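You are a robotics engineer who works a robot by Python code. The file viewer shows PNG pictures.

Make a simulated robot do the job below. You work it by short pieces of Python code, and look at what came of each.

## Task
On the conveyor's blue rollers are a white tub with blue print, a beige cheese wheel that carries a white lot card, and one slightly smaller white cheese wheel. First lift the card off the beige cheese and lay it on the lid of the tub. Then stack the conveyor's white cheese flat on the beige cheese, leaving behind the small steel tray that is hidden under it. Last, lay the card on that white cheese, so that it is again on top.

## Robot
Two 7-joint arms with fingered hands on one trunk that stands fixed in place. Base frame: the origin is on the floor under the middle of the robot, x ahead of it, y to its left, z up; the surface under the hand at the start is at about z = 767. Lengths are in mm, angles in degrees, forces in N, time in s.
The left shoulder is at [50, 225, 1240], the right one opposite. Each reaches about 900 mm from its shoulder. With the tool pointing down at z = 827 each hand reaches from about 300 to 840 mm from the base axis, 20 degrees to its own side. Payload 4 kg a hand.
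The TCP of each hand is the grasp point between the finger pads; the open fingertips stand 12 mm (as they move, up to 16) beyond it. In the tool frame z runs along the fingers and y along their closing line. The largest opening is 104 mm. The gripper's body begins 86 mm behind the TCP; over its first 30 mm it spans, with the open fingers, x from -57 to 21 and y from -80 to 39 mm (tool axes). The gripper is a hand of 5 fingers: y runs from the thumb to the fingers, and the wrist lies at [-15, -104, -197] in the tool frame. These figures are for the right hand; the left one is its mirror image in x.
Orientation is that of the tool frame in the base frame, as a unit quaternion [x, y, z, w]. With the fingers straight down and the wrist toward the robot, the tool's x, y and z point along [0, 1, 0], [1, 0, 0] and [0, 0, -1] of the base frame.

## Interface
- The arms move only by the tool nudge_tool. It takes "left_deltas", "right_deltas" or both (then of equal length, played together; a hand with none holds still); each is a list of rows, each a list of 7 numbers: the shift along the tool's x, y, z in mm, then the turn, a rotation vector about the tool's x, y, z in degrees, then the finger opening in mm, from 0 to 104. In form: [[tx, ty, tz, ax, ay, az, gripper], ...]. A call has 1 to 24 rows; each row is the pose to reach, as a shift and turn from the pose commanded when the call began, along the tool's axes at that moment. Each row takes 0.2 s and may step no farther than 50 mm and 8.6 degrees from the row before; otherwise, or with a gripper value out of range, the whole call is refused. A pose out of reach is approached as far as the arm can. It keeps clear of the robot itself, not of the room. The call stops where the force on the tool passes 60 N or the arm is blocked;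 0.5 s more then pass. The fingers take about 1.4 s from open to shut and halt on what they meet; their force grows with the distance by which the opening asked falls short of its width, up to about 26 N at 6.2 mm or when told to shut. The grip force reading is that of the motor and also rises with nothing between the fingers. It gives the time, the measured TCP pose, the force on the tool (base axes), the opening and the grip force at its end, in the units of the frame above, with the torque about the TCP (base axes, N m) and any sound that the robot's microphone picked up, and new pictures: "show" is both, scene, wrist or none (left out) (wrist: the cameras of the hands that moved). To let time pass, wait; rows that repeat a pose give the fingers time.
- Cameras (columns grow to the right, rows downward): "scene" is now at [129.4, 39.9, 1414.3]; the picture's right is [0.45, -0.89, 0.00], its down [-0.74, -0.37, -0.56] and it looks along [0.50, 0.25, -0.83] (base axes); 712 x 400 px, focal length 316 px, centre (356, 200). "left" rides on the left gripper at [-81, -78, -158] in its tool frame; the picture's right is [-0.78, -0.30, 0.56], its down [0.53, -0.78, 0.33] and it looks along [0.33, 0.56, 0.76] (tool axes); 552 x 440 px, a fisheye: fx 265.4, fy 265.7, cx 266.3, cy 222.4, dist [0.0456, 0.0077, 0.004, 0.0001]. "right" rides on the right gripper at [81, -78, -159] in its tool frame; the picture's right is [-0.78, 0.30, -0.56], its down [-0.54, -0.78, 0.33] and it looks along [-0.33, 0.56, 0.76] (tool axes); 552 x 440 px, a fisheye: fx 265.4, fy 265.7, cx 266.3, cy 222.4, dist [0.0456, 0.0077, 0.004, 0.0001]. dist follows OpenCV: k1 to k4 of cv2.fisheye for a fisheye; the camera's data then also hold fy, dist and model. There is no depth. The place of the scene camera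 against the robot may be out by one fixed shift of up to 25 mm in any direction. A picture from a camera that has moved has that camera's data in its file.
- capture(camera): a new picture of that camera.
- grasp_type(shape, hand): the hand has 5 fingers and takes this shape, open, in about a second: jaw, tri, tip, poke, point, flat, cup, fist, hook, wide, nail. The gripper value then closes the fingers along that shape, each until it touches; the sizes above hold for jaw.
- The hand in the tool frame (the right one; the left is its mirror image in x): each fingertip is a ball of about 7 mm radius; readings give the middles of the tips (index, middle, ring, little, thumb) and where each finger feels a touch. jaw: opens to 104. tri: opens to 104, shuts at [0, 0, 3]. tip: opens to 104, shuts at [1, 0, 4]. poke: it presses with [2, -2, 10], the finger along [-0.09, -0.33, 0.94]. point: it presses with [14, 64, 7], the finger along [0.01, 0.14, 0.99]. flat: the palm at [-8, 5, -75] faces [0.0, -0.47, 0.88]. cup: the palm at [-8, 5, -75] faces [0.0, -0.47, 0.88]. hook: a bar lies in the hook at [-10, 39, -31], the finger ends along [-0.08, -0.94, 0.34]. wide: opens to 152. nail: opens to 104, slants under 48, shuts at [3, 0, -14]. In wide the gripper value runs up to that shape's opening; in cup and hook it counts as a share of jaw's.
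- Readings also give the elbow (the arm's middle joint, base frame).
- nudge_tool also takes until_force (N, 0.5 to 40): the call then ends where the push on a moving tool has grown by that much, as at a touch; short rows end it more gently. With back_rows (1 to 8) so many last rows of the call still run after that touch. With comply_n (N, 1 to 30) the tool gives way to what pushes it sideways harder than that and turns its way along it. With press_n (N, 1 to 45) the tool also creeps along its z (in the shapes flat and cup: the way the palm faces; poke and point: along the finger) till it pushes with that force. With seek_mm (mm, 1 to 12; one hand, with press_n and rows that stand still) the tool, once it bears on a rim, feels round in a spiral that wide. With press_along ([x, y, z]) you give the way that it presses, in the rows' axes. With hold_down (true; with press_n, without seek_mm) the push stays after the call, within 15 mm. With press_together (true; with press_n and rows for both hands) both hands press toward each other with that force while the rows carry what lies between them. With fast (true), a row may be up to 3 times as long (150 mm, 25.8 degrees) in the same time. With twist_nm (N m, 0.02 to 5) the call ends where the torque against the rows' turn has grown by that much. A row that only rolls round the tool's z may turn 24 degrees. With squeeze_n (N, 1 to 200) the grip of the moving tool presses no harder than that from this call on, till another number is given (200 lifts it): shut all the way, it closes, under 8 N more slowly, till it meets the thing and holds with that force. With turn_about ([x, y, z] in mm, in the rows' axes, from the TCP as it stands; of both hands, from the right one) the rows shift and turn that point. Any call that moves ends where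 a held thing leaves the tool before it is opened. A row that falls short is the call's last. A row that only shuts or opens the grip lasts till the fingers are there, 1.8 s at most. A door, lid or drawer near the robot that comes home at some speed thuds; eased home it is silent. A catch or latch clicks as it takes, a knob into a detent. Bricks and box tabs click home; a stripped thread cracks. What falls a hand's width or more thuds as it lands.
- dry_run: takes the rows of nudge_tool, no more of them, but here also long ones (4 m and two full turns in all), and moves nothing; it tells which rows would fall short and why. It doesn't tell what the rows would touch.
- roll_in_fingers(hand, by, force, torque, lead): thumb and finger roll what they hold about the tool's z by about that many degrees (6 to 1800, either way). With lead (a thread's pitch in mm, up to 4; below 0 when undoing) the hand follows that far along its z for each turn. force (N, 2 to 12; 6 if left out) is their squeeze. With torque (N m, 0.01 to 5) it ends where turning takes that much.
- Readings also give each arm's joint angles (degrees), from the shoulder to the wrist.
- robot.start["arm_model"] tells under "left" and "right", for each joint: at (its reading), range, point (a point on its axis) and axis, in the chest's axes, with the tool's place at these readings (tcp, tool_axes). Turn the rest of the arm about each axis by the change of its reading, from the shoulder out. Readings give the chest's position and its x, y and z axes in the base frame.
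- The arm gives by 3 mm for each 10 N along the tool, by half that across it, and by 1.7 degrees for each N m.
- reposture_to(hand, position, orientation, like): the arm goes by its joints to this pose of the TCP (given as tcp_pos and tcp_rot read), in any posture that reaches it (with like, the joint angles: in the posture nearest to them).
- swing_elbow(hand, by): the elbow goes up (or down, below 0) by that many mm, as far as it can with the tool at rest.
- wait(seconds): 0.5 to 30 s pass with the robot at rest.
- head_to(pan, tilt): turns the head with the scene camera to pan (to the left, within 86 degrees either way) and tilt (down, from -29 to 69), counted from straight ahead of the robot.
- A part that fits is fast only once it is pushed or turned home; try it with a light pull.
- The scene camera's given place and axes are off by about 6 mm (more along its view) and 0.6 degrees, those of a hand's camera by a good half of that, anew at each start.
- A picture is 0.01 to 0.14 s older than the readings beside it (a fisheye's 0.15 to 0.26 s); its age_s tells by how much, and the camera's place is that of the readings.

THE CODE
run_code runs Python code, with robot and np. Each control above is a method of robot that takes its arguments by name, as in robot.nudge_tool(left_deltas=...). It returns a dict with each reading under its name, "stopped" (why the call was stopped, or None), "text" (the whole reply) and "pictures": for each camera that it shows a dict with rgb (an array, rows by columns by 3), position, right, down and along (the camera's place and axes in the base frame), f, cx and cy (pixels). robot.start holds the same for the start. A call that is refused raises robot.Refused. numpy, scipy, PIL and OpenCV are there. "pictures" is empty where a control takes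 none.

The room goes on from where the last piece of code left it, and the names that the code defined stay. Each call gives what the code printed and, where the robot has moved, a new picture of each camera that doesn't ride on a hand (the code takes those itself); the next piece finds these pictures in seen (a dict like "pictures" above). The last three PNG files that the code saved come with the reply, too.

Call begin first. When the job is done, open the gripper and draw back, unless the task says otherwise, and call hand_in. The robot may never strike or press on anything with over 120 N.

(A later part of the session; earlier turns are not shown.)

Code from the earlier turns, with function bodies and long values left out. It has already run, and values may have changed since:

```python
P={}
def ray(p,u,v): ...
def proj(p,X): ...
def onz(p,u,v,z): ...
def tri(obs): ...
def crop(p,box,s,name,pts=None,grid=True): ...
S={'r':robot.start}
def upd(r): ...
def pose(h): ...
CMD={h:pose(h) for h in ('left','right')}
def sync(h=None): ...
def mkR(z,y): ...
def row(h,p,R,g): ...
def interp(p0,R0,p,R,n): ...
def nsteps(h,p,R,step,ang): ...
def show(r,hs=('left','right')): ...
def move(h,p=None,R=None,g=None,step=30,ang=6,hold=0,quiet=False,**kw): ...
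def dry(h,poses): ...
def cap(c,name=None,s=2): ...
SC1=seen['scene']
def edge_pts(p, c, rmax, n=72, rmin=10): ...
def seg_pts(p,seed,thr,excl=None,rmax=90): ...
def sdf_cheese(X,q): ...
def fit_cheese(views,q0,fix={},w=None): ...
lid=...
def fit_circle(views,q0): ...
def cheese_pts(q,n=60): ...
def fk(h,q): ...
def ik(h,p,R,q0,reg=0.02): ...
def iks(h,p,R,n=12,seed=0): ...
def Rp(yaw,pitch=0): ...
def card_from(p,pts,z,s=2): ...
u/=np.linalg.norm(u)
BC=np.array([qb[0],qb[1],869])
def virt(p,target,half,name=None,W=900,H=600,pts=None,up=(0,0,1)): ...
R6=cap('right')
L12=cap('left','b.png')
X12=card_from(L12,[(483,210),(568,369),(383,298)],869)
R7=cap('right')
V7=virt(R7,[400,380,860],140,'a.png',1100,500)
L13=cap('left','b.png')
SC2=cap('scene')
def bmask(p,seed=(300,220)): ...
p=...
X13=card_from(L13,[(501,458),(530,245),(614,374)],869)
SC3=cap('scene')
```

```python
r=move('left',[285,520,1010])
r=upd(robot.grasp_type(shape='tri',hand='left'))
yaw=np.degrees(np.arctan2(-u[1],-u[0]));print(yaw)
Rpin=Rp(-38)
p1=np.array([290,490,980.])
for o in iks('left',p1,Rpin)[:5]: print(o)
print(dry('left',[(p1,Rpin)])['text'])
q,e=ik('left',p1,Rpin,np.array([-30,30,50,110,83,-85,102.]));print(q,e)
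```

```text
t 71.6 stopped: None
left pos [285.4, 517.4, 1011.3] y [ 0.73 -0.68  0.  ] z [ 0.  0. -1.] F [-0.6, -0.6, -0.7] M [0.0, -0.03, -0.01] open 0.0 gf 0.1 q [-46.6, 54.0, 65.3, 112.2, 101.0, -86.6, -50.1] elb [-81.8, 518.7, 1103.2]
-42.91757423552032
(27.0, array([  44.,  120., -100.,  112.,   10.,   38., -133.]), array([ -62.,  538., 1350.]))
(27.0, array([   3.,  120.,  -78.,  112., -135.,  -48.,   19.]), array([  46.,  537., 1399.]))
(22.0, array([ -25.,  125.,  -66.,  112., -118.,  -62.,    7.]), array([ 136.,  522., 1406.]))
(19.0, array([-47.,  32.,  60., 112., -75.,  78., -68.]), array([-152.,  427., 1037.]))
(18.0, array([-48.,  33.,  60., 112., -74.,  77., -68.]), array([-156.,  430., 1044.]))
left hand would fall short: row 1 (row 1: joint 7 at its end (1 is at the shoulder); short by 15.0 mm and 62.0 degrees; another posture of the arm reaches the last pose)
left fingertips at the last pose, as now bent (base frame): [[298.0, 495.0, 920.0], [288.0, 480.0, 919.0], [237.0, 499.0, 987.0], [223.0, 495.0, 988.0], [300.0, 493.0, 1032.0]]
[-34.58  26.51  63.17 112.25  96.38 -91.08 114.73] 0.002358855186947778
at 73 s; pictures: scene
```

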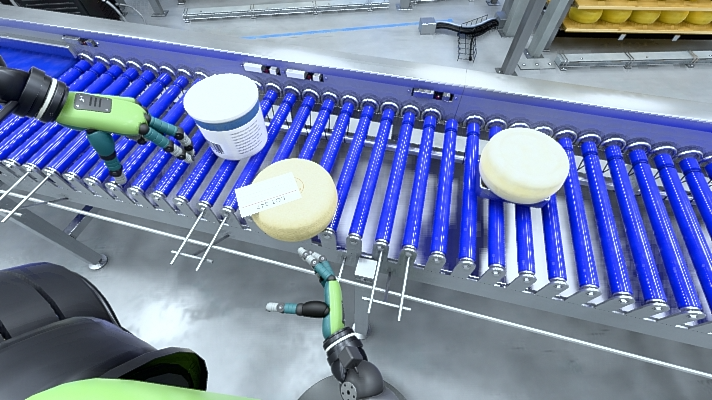

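```python
p1=np.array([290,490,1000.])
q,e=ik('left',p1,Rpin,np.array([-30,30,50,110,83,-85,102.]));print(q,e)
r=upd(robot.reposture_to(hand='left',position=p1.tolist(),orientation=Rpin.as_quat().tolist(),like=q.tolist()))
sync('left');show(r,('left',))
for g in [40,24,0,24]:
    r=move('left',g=g,hold=3,quiet=True);print(g,r['left_opening'],r['left_fingertips'],r.get('left_touch'))
    if g==0: Lc=cap('left','b.png')
L14=cap('left','a.png')
```

```text
[-34.77  27.83  65.06 113.75  97.84 -92.13 117.5 ] 0.0028503243161865826
t 76.4 stopped: None
left pos [289.9, 490.2, 999.5] y [-0. -0. -1.] z [ 0.79 -0.62  0.  ] F [-0.2, 0.8, 0.2] M [-0.03, -0.01, -0.02] open 99.2 gf 0.1 q [-45.2, 32.3, 63.1, 113.7, 104.3, -81.7, 115.5] elb [-147.6, 426.7, 1034.5]
40 40.2 [[-7.3, 27.3, 3.5], [8.8, 27.1, 3.8], [24.5, -7.2, -54.7], [35.5, -7.6, -61.9], [0.0, -27.7, 3.1]] None
24 23.9 [[-9.2, 18.3, 4.5], [9.3, 19.1, 3.9], [24.5, -7.2, -54.7], [36.5, -7.9, -62.2], [-0.5, -19.9, 2.8]] None
0 0.1 [[-9.8, 1.6, 3.9], [9.1, 0.1, 1.8], [24.2, -8.8, -61.1], [35.4, -8.1, -67.8], [-1.6, 0.2, 1.3]] None
24 23.8 [[-7.7, 18.9, 3.8], [9.2, 18.2, 4.0], [24.6, -6.7, -55.6], [36.9, -7.9, -62.6], [0.4, -19.1, 2.6]] None
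at 84 s; pictures: scene, b.png, a.png
```

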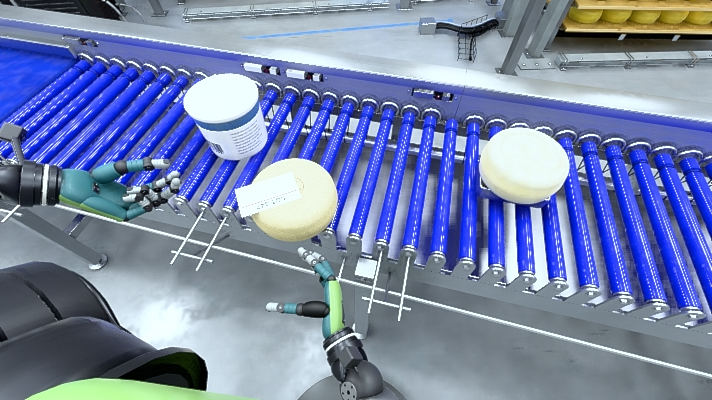

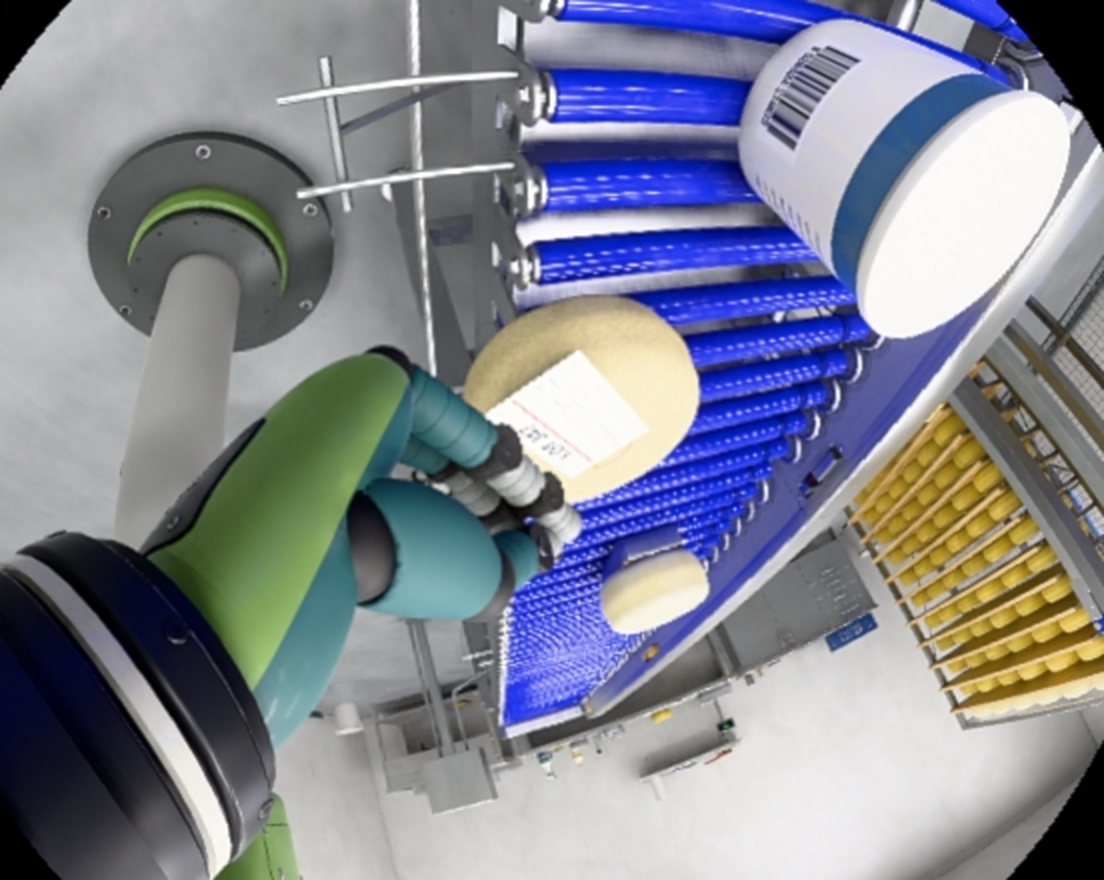

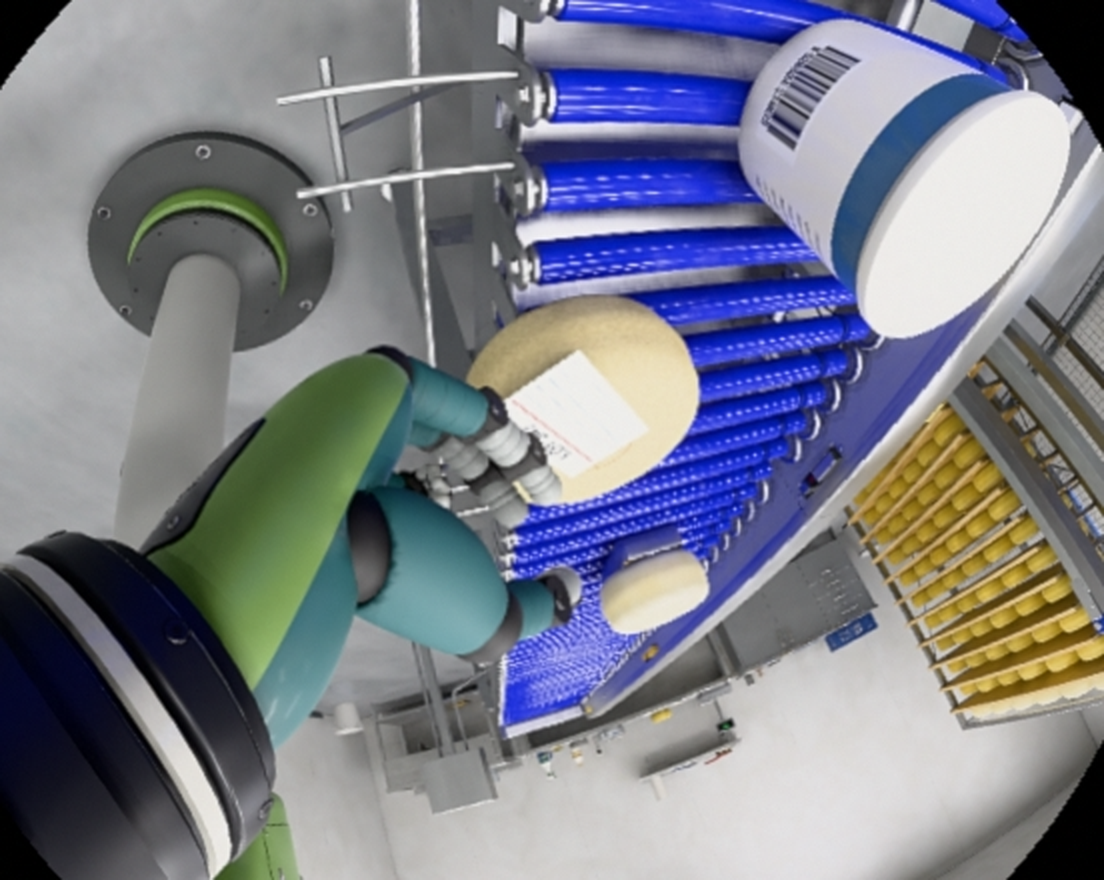

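```python
Vt=virt(L14,[558,632,930],130,'b.png',900,600)
Vt2=virt(R7,[558,632,930],130,'c.png',900,400)
cend=np.array([345.5,431.5,868.3])
zd=Rpin.apply([0,0,1])
r=move('left',cend-45*zd+[0,0,40],quiet=True)
r=move('left',cend-25*zd,step=10)
R8=cap('right');V8=virt(R8,[360,420,865],100,'a.png',1100,600,pts=[pose('left')[0]+pose('left')[1].apply(t) for t in S['r']['left_fingertips']])
```

```text
t 86.8 stopped: None
left pos [326.0, 446.7, 869.1] y [ 0. -0. -1.] z [ 0.79 -0.62  0.  ] F [0.4, 0.0, 0.2] M [0.0, 0.03, -0.03] open 23.9 gf 0.1 q [-37.2, 26.2, 42.9, 106.1, 92.5, -70.9, 105.3] elb [-125.7, 388.2, 985.2]
at 87 s; pictures: scene, b.png, c.png, a.png
```

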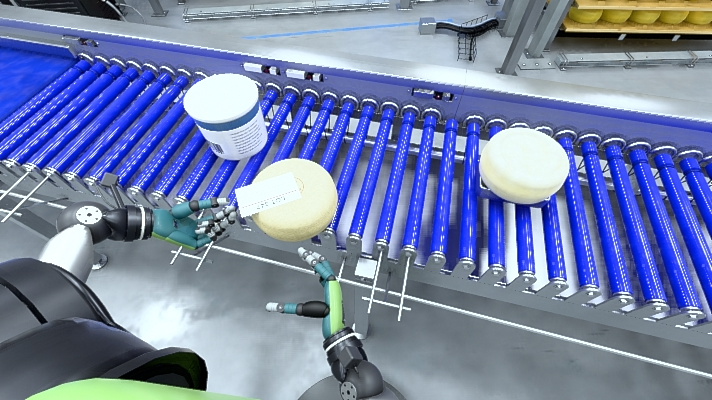

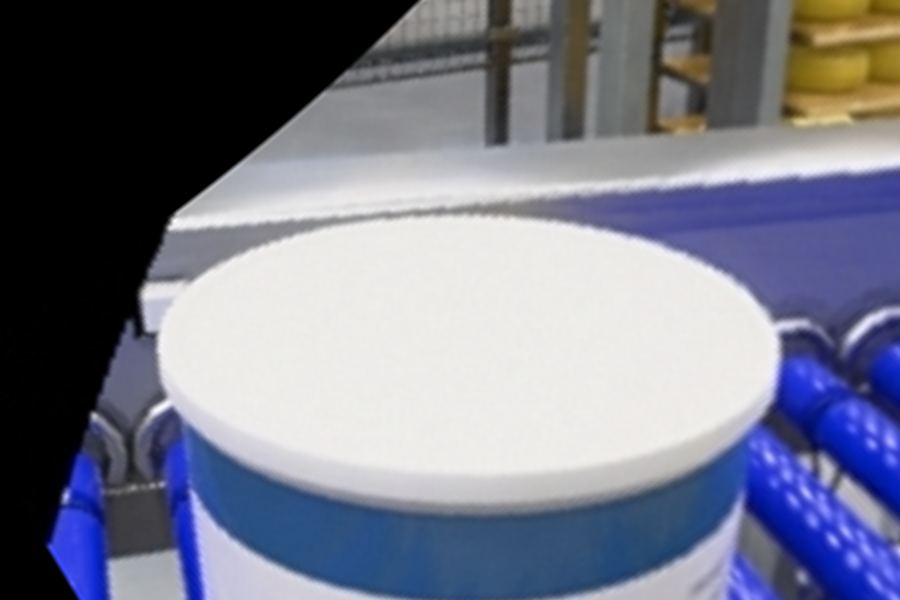

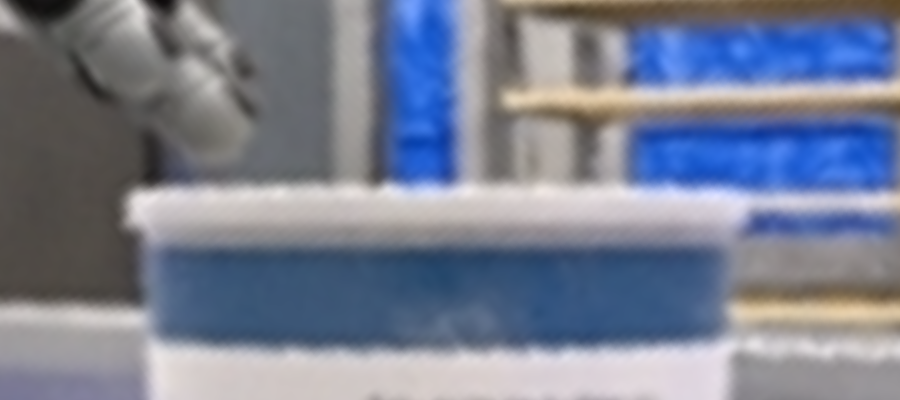

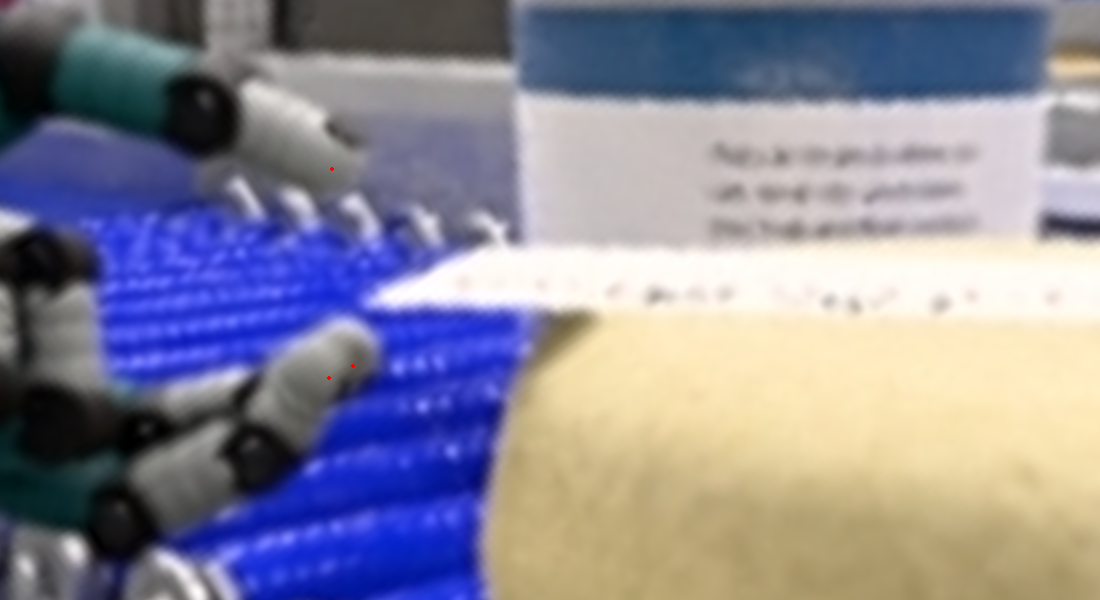

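```python
p,R=CMD['left']
r=move('left',p+23*zd+[0,0,-1],step=2,until_force=2.5)
R9=cap('right');V9=virt(R9,[360,420,865],70,'a.png',1100,600)
L15=cap('left');virt(L15,[350,425,868],70,'b.png',900,700);
```

```text
t 89.6 stopped: None
left pos [345.0, 432.7, 867.7] y [ 0. -0. -1.] z [ 0.79 -0.62  0.  ] F [0.1, 0.3, 1.0] M [-0.04, 0.02, -0.01] open 23.9 gf 0.1 q [-35.4, 26.5, 40.1, 107.5, 90.0, -69.2, 108.3] elb [-115.8, 392.4, 981.9]
at 90 s; pictures: scene, a.png, b.png
```

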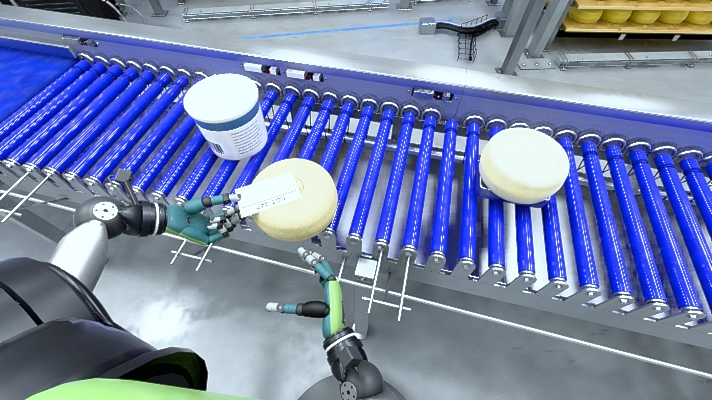

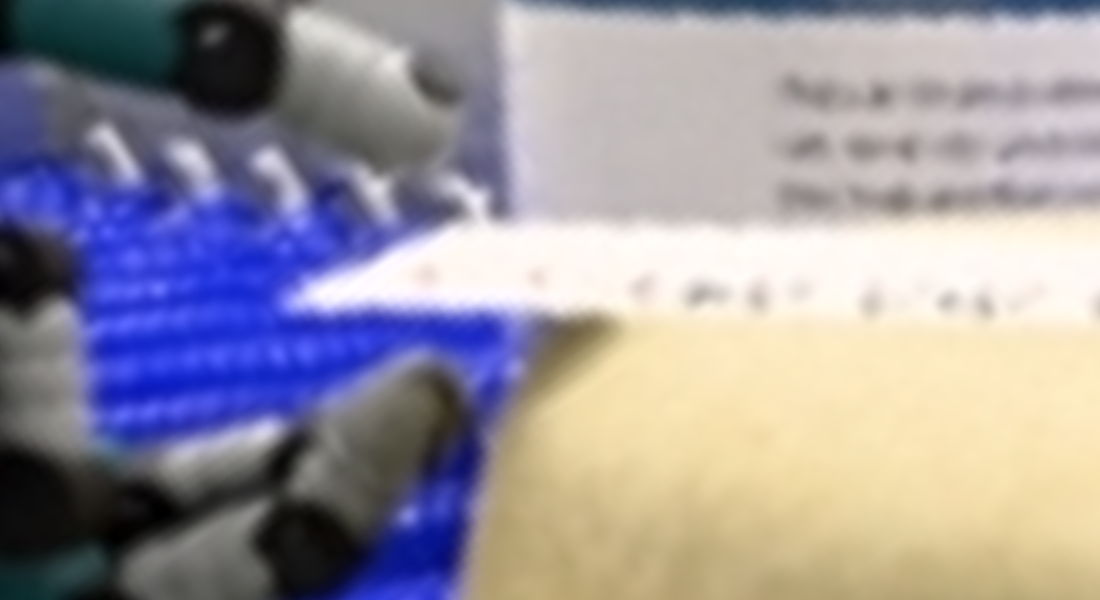

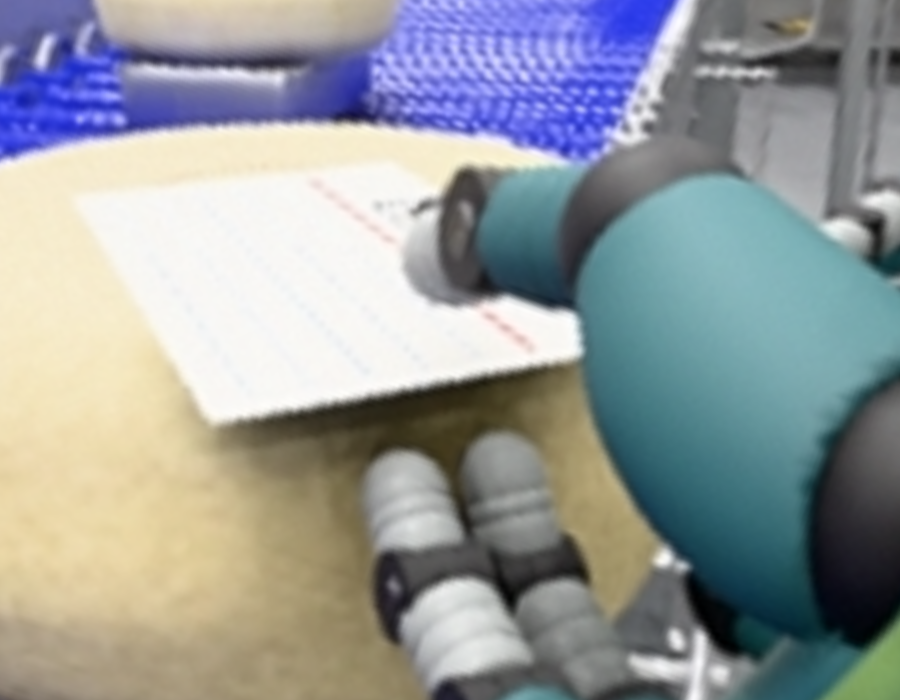

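```python
r=move('left',g=12,hold=2,quiet=True)
p,R=CMD['left']
r=move('left',p+5.5*zd+[0,0,-0.5],step=1,until_force=2.5)
print(r['left_fingertips'])
R9=cap('right');V9=virt(R9,[360,420,865],70,'a.png',1100,600)
L15=cap('left');virt(L15,[350,425,868],70,'b.png',900,700);
```

```text
t 92.4 stopped: None
left pos [349.2, 429.5, 867.5] y [ 0. -0. -1.] z [ 0.79 -0.62  0.  ] F [-0.5, -0.3, 0.4] M [0.02, 0.01, 0.01] open 11.8 gf 0.0 q [-34.8, 26.6, 39.4, 107.6, 89.5, -68.9, 108.8] elb [-111.5, 393.7, 978.3]
[[-8.9, 12.5, 4.0], [9.7, 13.0, 4.7], [24.6, -6.7, -55.6], [36.0, -7.0, -61.4], [-0.4, -14.1, 2.7]]
at 92 s; pictures: scene, a.png, b.png
```

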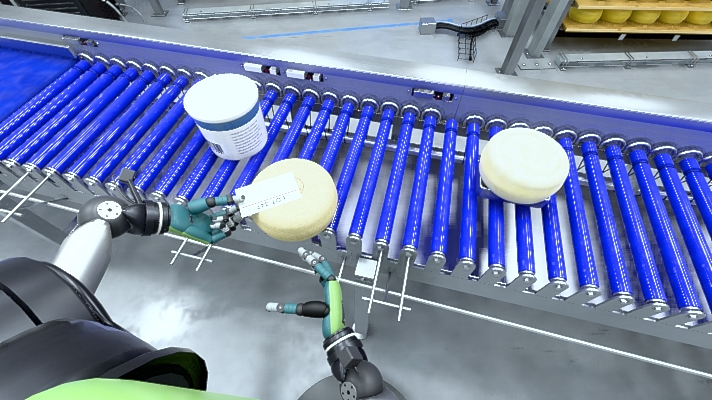

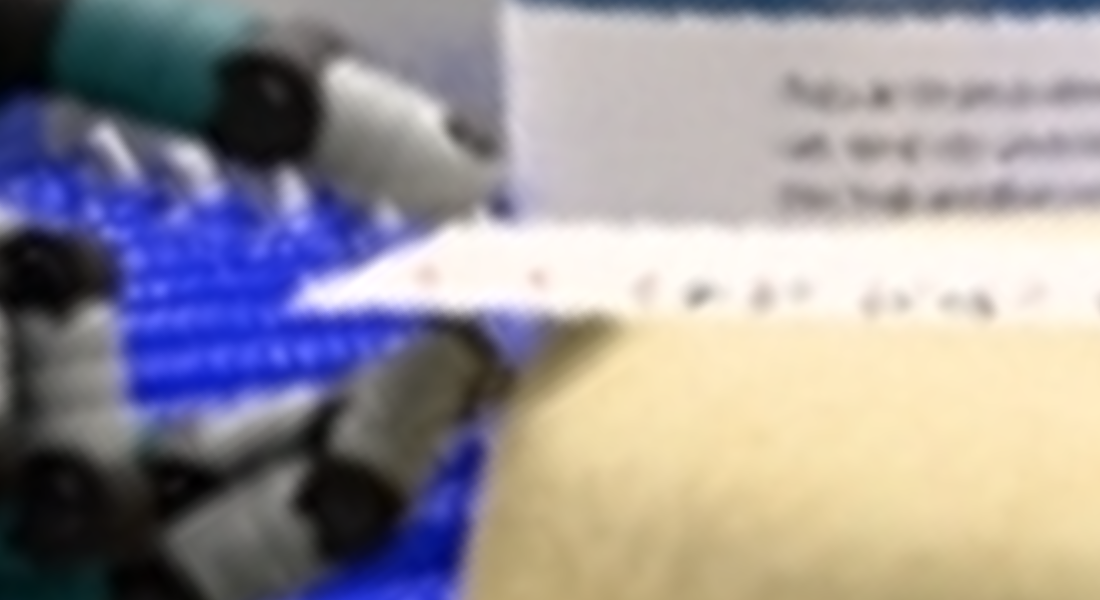

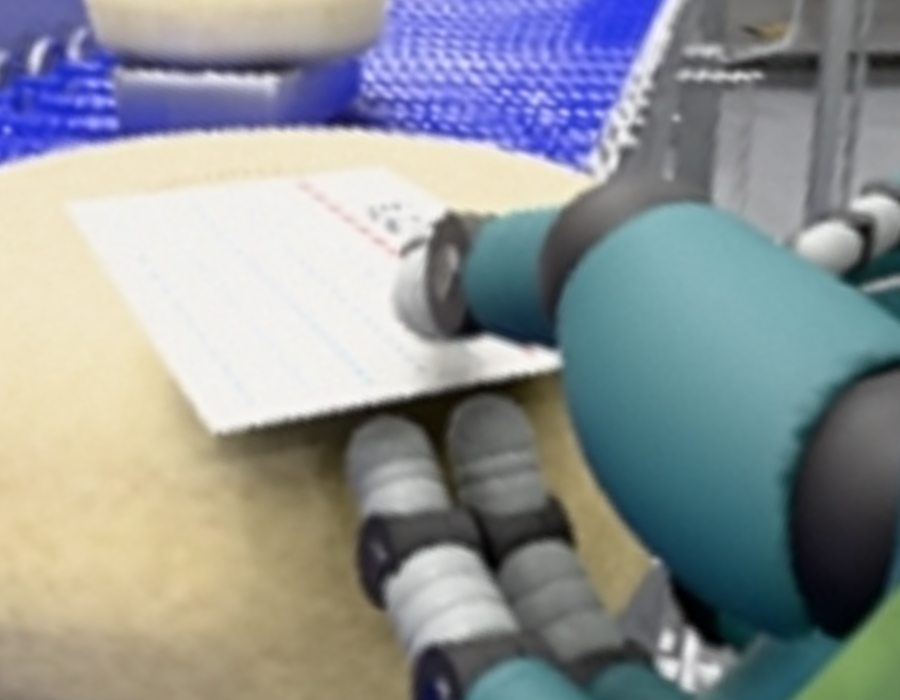

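```python
r=move('left',g=0,hold=4,squeeze_n=7)
print(r['left_fingertips'])
R9=cap('right');V9=virt(R9,[385,400,870],110,'a.png',1100,600)
L16=cap('left');virt(L16,[360,415,868],90,'b.png',900,700);
```

```text
t 94.3 stopped: None
left pos [349.2, 429.6, 867.5] y [-0. -0. -1.] z [ 0.79 -0.62  0.  ] F [-1.1, 0.7, -0.2] M [-0.01, 0.01, 0.0] open 0.0 gf 7.3 q [-34.8, 26.6, 39.4, 107.6, 89.5, -68.9, 108.8] elb [-111.5, 393.7, 978.3]
left_touch [[-9.1, 1.1, 3.4], [9.1, 0.6, 3.0], None, None, [0.1, -0.1, 4.0]]
[[-9.3, 6.1, 3.9], [8.9, 4.9, 4.3], [25.0, -6.2, -62.4], [36.6, -6.5, -67.7], [0.4, -5.2, 2.8]]
at 94 s; pictures: scene, a.png, b.png
```

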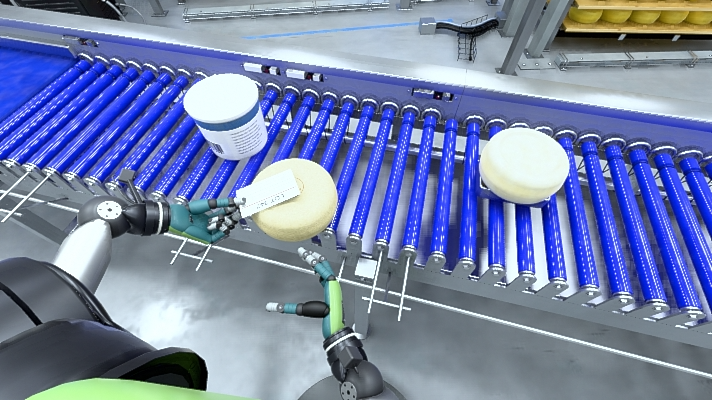

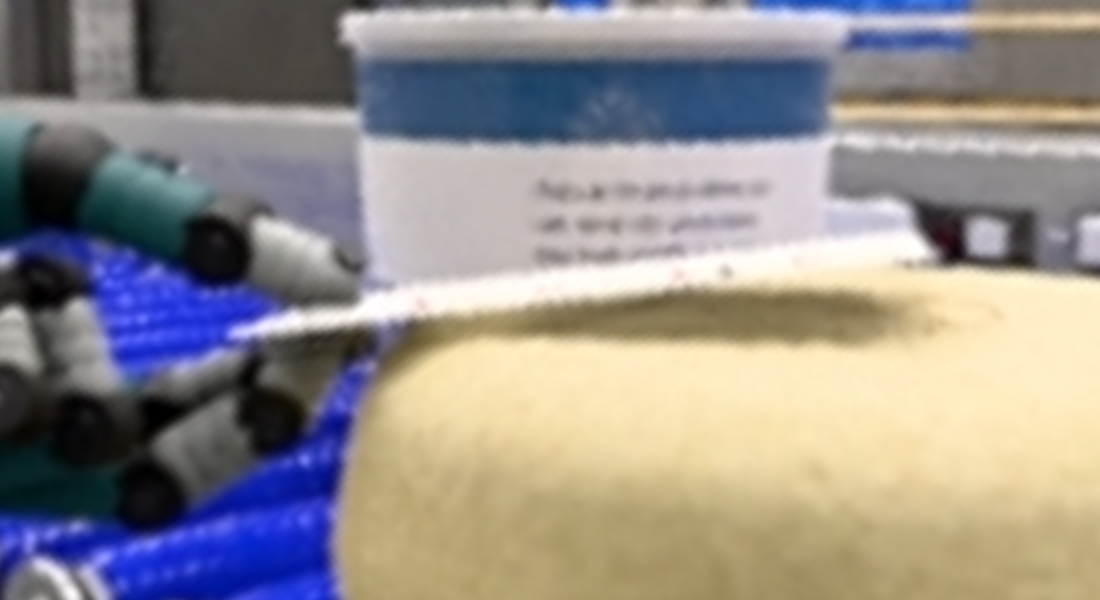

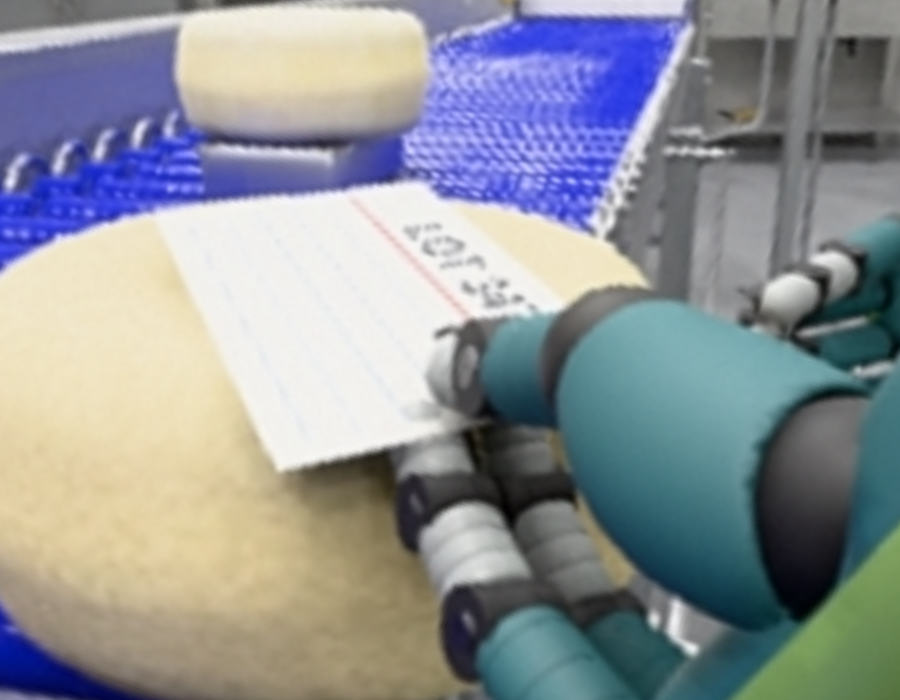

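```python
p,R=CMD['left']
r=move('left',p+[0,0,15],step=4,quiet=True)
r=move('left',p+[0,0,25]+30*zd,step=6)
print(r['left_fingertips'])
r=upd(robot.wait(seconds=4));print(r['left_fingertips'],r['left_touch'],r['left_grasp_force'])
R9=cap('right');V9=virt(R9,[410,385,890],110,'a.png',1100,600)
L17=cap('left');V17=virt(L17,[410,385,895],90,'b.png',900,700);
lid2=[lid[0],lid[1],(Vt,np.array([(160,345),(200,280),(300,233),(450,213),(600,228),(720,272),(779,345),(740,410),(620,460),(480,476),(330,460),(210,412)]))]
print(fit_circle(lid2,[558,632,930,90]))
o,d=ray(Vt2,440,186);print(o+d*np.hypot(558-o[0],632-o[1])*0.87)
```

```text
t 97.1 stopped: None
left pos [369.1, 411.7, 892.9] y [-0.  0. -1.] z [ 0.79 -0.62 -0.  ] F [-4.6, 2.3, 2.2] M [0.03, 0.13, -0.06] open 0.0 gf 6.8 q [-33.2, 28.5, 37.8, 112.0, 86.8, -68.2, 116.2] elb [-100.8, 402.1, 979.2]
left_touch [[-9.3, 1.5, 3.0], [7.7, 23.7, -0.2], None, None, [0.6, -0.3, 4.0]]
[[-9.3, 6.1, 3.9], [9.0, 3.8, 4.1], [25.5, -3.6, -65.9], [37.3, -4.8, -69.8], [0.2, -5.8, 3.6]]
[[-9.3, 6.1, 3.9], [9.0, 3.8, 4.1], [25.5, -3.6, -65.9], [37.3, -4.8, -69.8], [0.2, -5.8, 3.6]] [[-8.9, 0.6, 2.8], [6.4, 24.7, -0.5], None, None, [0.9, 0.0, 3.6]] 7.8
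(array([557.37, 630.61, 925.29,  89.26]), np.float64(1.1944779212707246))
[508.07 564.09 932.11]
at 101 s; pictures: scene, a.png, b.png
```

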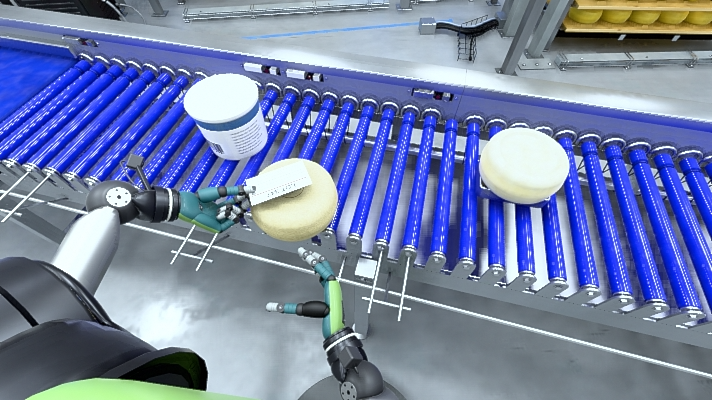

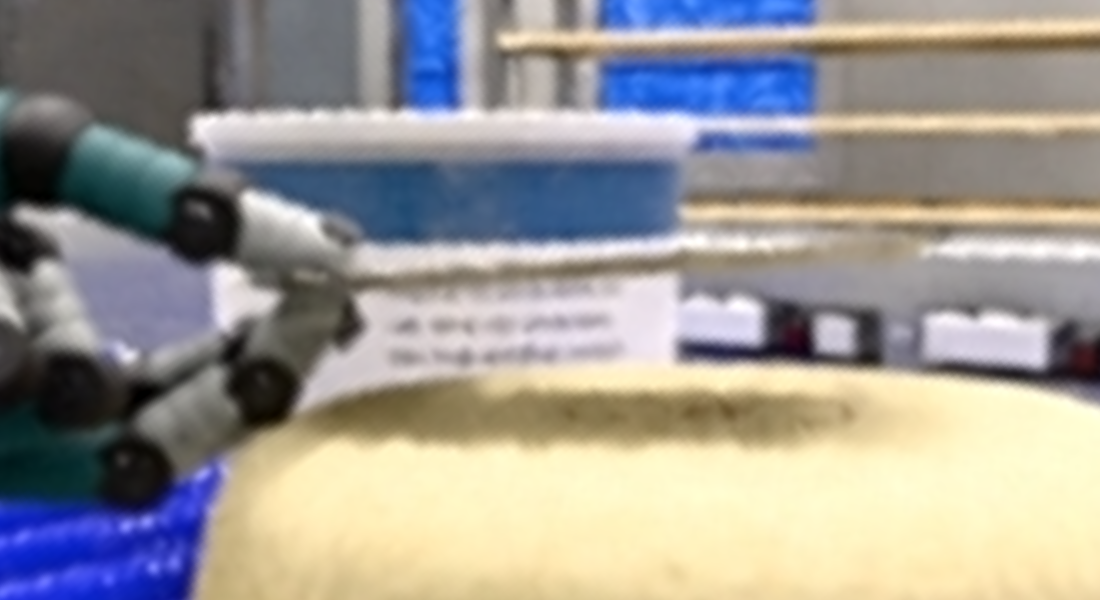

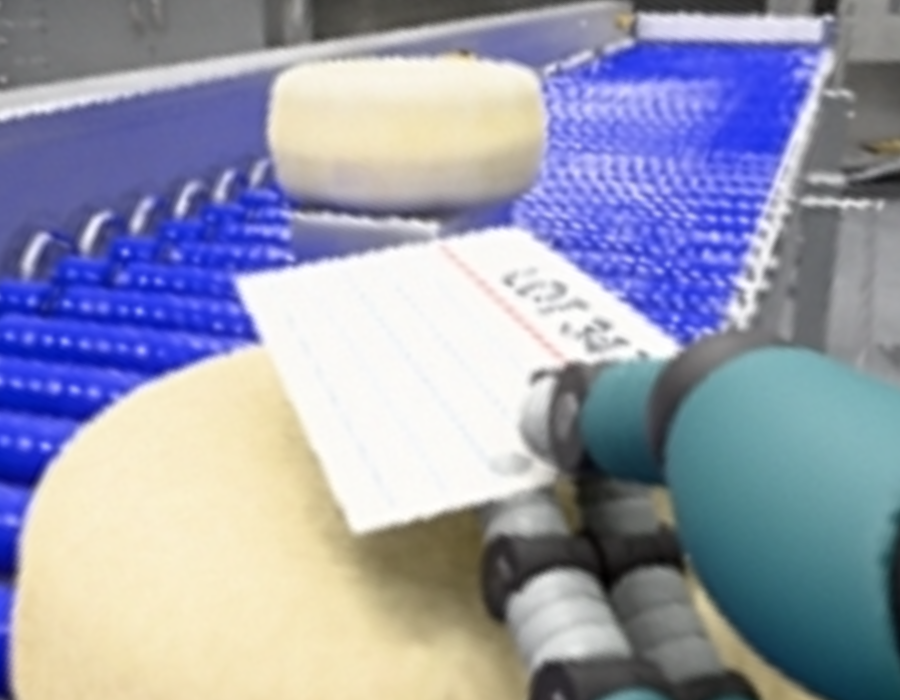

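```python
p,R=CMD['left']
r=move('left',p-8*zd+[0,0,8],step=4,quiet=True)
p,R=CMD['left']
r=move('left',p+[0,0,50],step=10)
print(r['left_fingertips'])
R10=cap('right');V10=virt(R10,[410,385,930],130,'a.png',1100,600)
L18=cap('left');V18=virt(L18,[410,385,950],100,'b.png',900,700);
SC4=cap('scene');crop(SC4,(215,135,350,255),7,'c.png')
```

```text
t 103.4 stopped: None
left pos [365.6, 415.5, 950.8] y [-0. -0. -1.] z [ 0.79 -0.61  0.  ] F [-0.1, 0.1, 0.7] M [0.0, -0.02, -0.01] open 0.0 gf 7.0 q [-35.2, 31.4, 44.0, 118.4, 89.8, -71.6, 123.4] elb [-107.6, 415.7, 994.8]
left_touch [[-8.8, 2.2, 3.4], [9.3, 0.5, 4.0], None, None, [0.9, -0.5, 3.3]]
[[-9.1, 7.0, 3.8], [8.6, 5.0, 4.0], [25.5, -3.6, -65.9], [37.3, -4.8, -69.8], [0.3, -4.7, 3.3]]
at 103 s; pictures: scene, a.png, b.png, c.png
```

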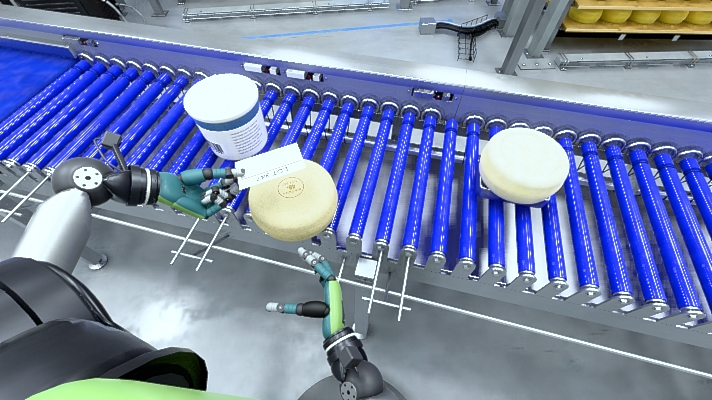

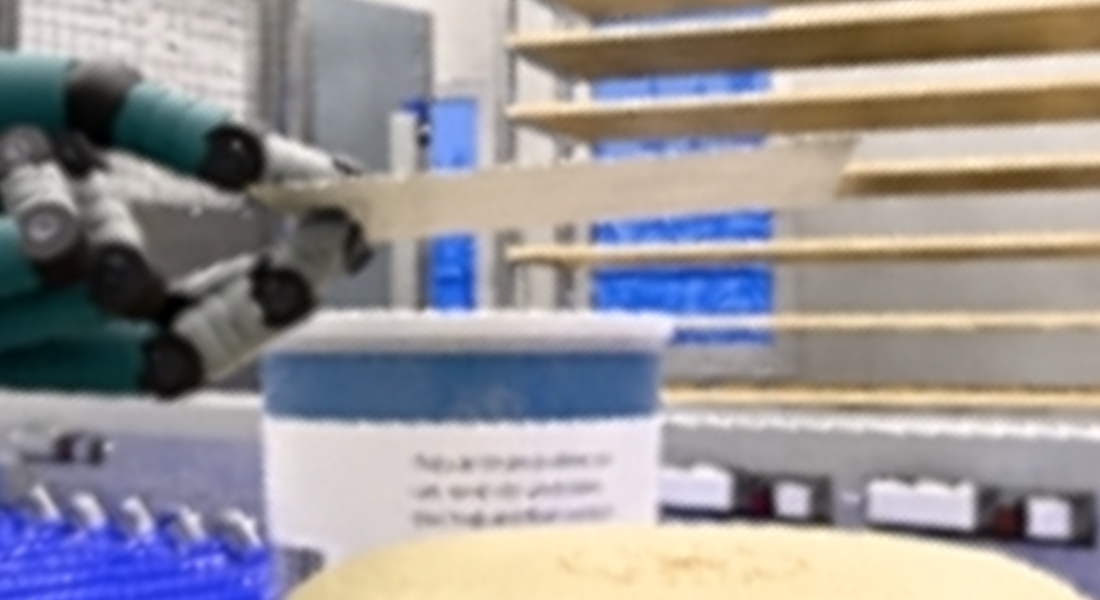

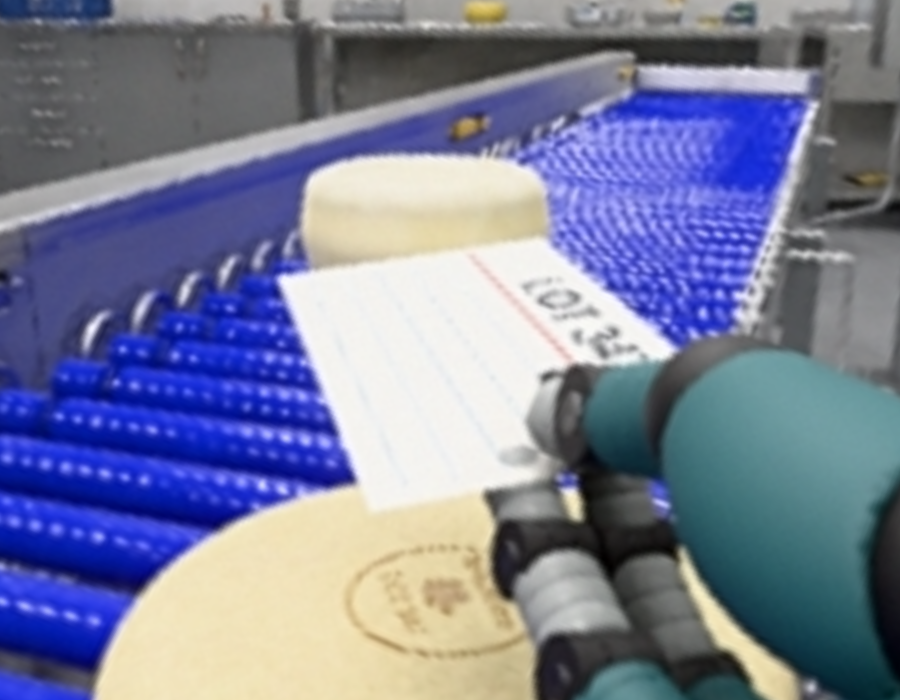

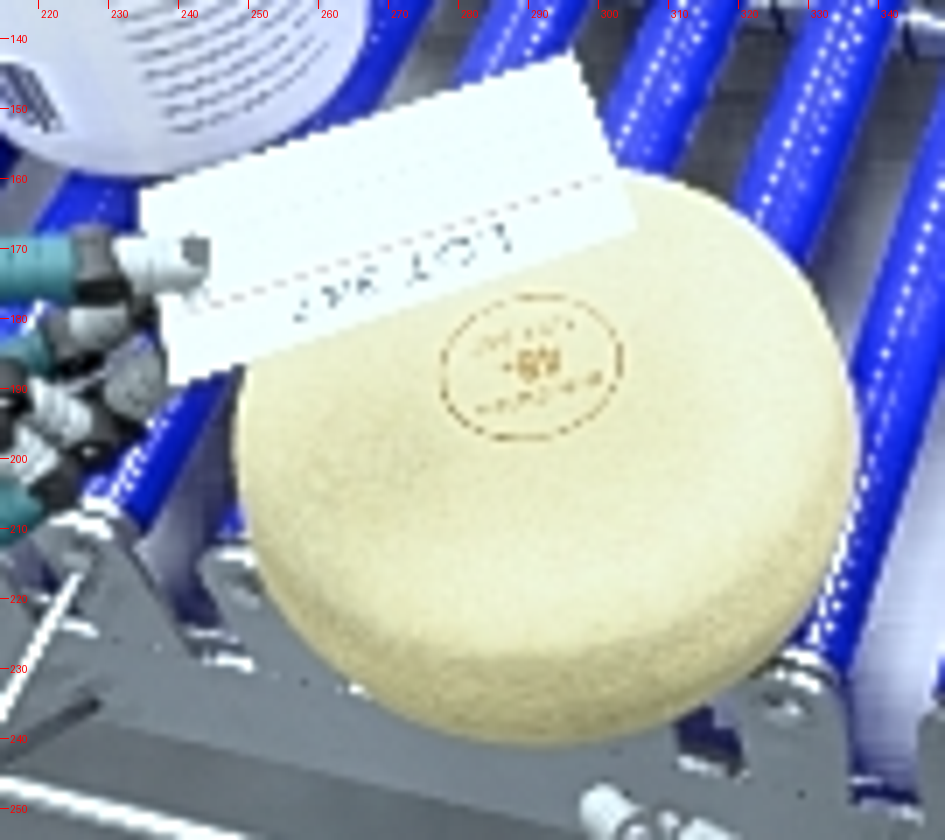

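```python
TC=np.array([557.5,631,929.])
Rt=Rp(-5); zt=Rt.apply([0,0,1])
pa=np.array([400,480,985.]); pb=TC-110*zt+[0,0,50]
print(pb)
d=dry('left',[(pa,Rp(-28)),(pb,Rt),(pb-[0,0,50],Rt)]);print(d['text'])
if 'every row' in d['text']:
    r=move('left',pa,Rp(-28),step=15,ang=3)
    r=move('left',pb,Rt,step=15,ang=3)
    print(r['left_fingertips'])
    L19=cap('left');V19=virt(L19,TC+[-30,0,20],120,'b.png',900,700);
```

```text
[447.92 640.59 979.  ]
every row is in reach
left fingertips at the last pose, as now bent (base frame): [[453.0, 649.0, 923.0], [451.0, 631.0, 925.0], [380.0, 622.0, 934.0], [375.0, 610.0, 936.0], [451.0, 640.0, 935.0]]
t 105.0 stopped: None
left pos [399.6, 480.3, 986.3] y [-0. -0. -1.] z [ 0.88 -0.47 -0.  ] F [-0.7, 0.1, -0.5] M [0.02, 0.0, -0.01] open 0.0 gf 6.4 q [-31.1, 36.9, 47.7, 114.1, 87.6, -70.1, 133.4] elb [-76.2, 447.7, 1000.3]
left_touch [[-8.7, 2.5, 4.6], [9.1, 0.5, 4.0], None, None, [1.4, -0.2, 1.9]]
t 107.9 stopped: None
left pos [448.9, 640.8, 979.5] y [-0.  0. -1.] z [ 1.   -0.09 -0.  ] F [0.4, 0.6, -0.3] M [-0.02, 0.0, -0.02] open 0.0 gf 6.6 q [-21.0, 43.4, 46.1, 95.1, 77.0, -61.5, 142.7] elb [-25.9, 476.6, 1005.4]
left_touch [[-8.6, 0.8, 4.8], [7.9, 0.0, 3.5], None, None, [0.3, 0.3, 3.8]]
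[[-9.1, 5.9, 4.5], [8.8, 5.6, 4.9], [25.5, -3.6, -65.9], [37.3, -4.8, -69.8], [0.3, -4.7, 3.3]]
at 108 s; pictures: scene, b.png
```

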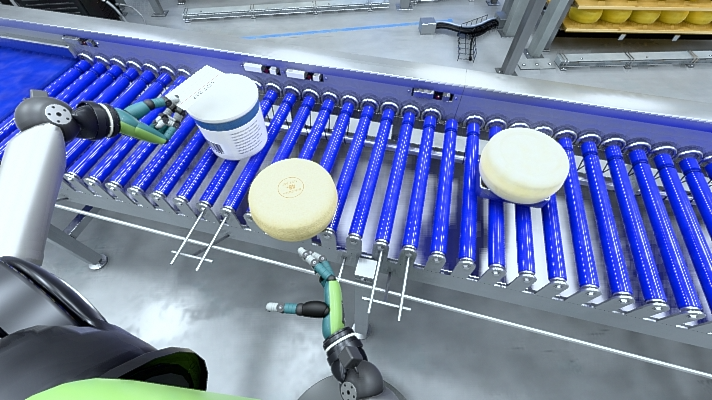

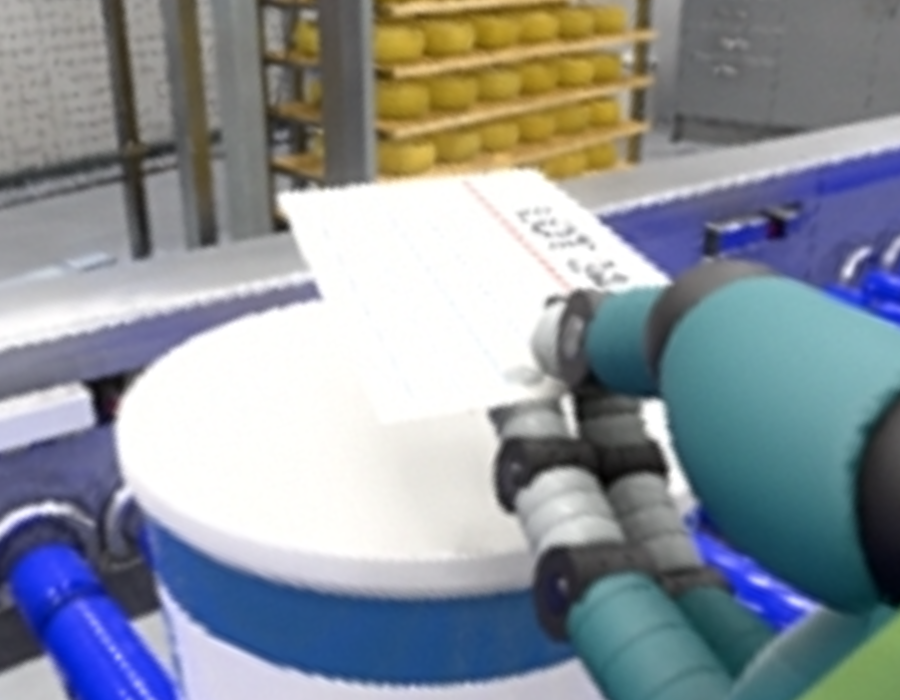

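```python
Ro=mkR([-0.05,1,0],[1,0.05,0])
d=dry('right',[(np.array([262,230,970.]),Ro),(np.array([470,420,955.]),Ro)]);print(d['text'])
r=move('right',[262,230,970],Ro,quiet=True)
r=move('right',[470,420,960],Ro,step=20)
R11=cap('right');V11=virt(R11,[500,635,950],130,'a.png',1100,600)
```

```text
right hand would fall short: row 2 (row 2: the arm would meet the robot's body; short by 12.0 mm and 0.0 degrees; no clear posture reaches the last pose from here; it does with the tool turned by [-15.0, -1.0, 0.0] degrees about the base axes)
right fingertips at the last pose, as now bent (base frame): [[527.0, 426.0, 962.0], [528.0, 427.0, 945.0], [528.0, 423.0, 928.0], [527.0, 404.0, 913.0], [410.0, 419.0, 956.0]]
!! None err 11.14046677657626
t 114.6 stopped: None
right pos [461.3, 413.1, 960.9] y [1.   0.05 0.01] z [-0.05  1.   -0.  ] F [0.6, 0.1, -0.1] M [0.0, 0.0, 0.0] open 103.5 gf 0.1 q [50.6, -17.1, -95.0, 58.4, 118.8, 28.2, 27.4] elb [304.0, -100.0, 1027.8]
left_touch [[-8.3, 0.1, 3.0], [8.4, 0.5, 4.3], None, None, [-0.2, 0.2, 2.8]]
at 115 s; pictures: scene, a.png
```

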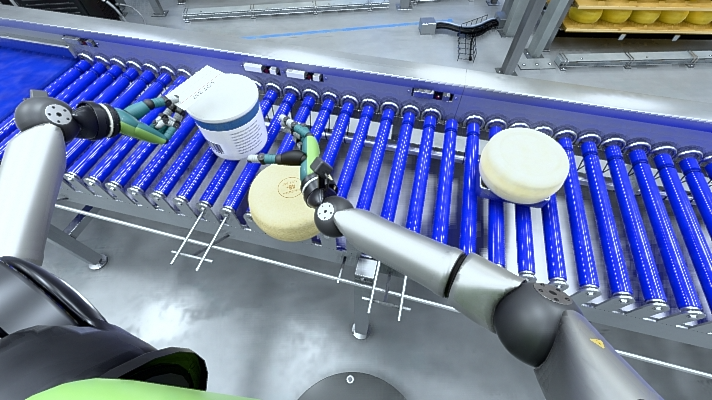

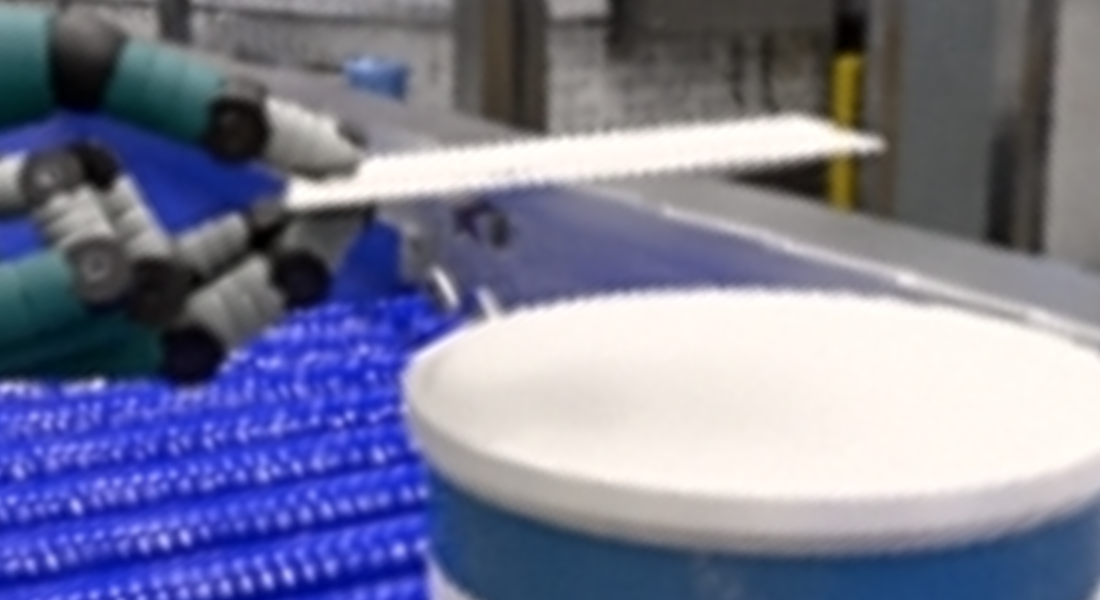

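```python
lid3=lid2+[(V11,np.array([(404,380),(430,346),(500,316),(600,295),(730,288),(880,293),(1000,317),(1090,348),(1090,445),(1000,482),(850,502),(700,497),(560,472),(450,428)])),
 (V19,np.array([(118,420),(140,372),(200,333),(280,303),(150,485),(240,535),(350,557),(450,558)]))]
print(fit_circle(lid3,[558,632,930,90]))
print(fit_circle(lid3[3:],[558,632,930,90]))
p,R=CMD['left']
r=move('left',[p[0]+2,p[1],940],step=6,until_force=2.5)
R11=cap('right');V11=virt(R11,[490,635,935],90,'a.png',1100,600)
L19=cap('left');V19=virt(L19,TC+[-60,0,0],90,'b.png',900,700);
```

```text
(array([553.84, 630.01, 928.7 ,  88.52]), np.float64(2.3148630408606294))
(array([550.18, 627.05, 930.7 ,  89.43]), np.float64(2.8807675061726883))
t 116.5 stopped: None
left pos [449.5, 640.8, 940.4] y [-0.    0.01 -1.  ] z [ 1.   -0.09 -0.  ] F [0.6, -0.6, -0.1] M [0.0, 0.05, -0.02] open 0.0 gf 6.9 q [-20.1, 41.5, 42.7, 91.4, 77.2, -57.9, 138.2] elb [-22.8, 467.9, 997.0]
left_touch [[-9.1, 0.7, 4.5], [8.1, 0.5, 4.3], None, None, [-0.1, 0.1, 3.6]]
at 116 s; pictures: scene, a.png, b.png
```

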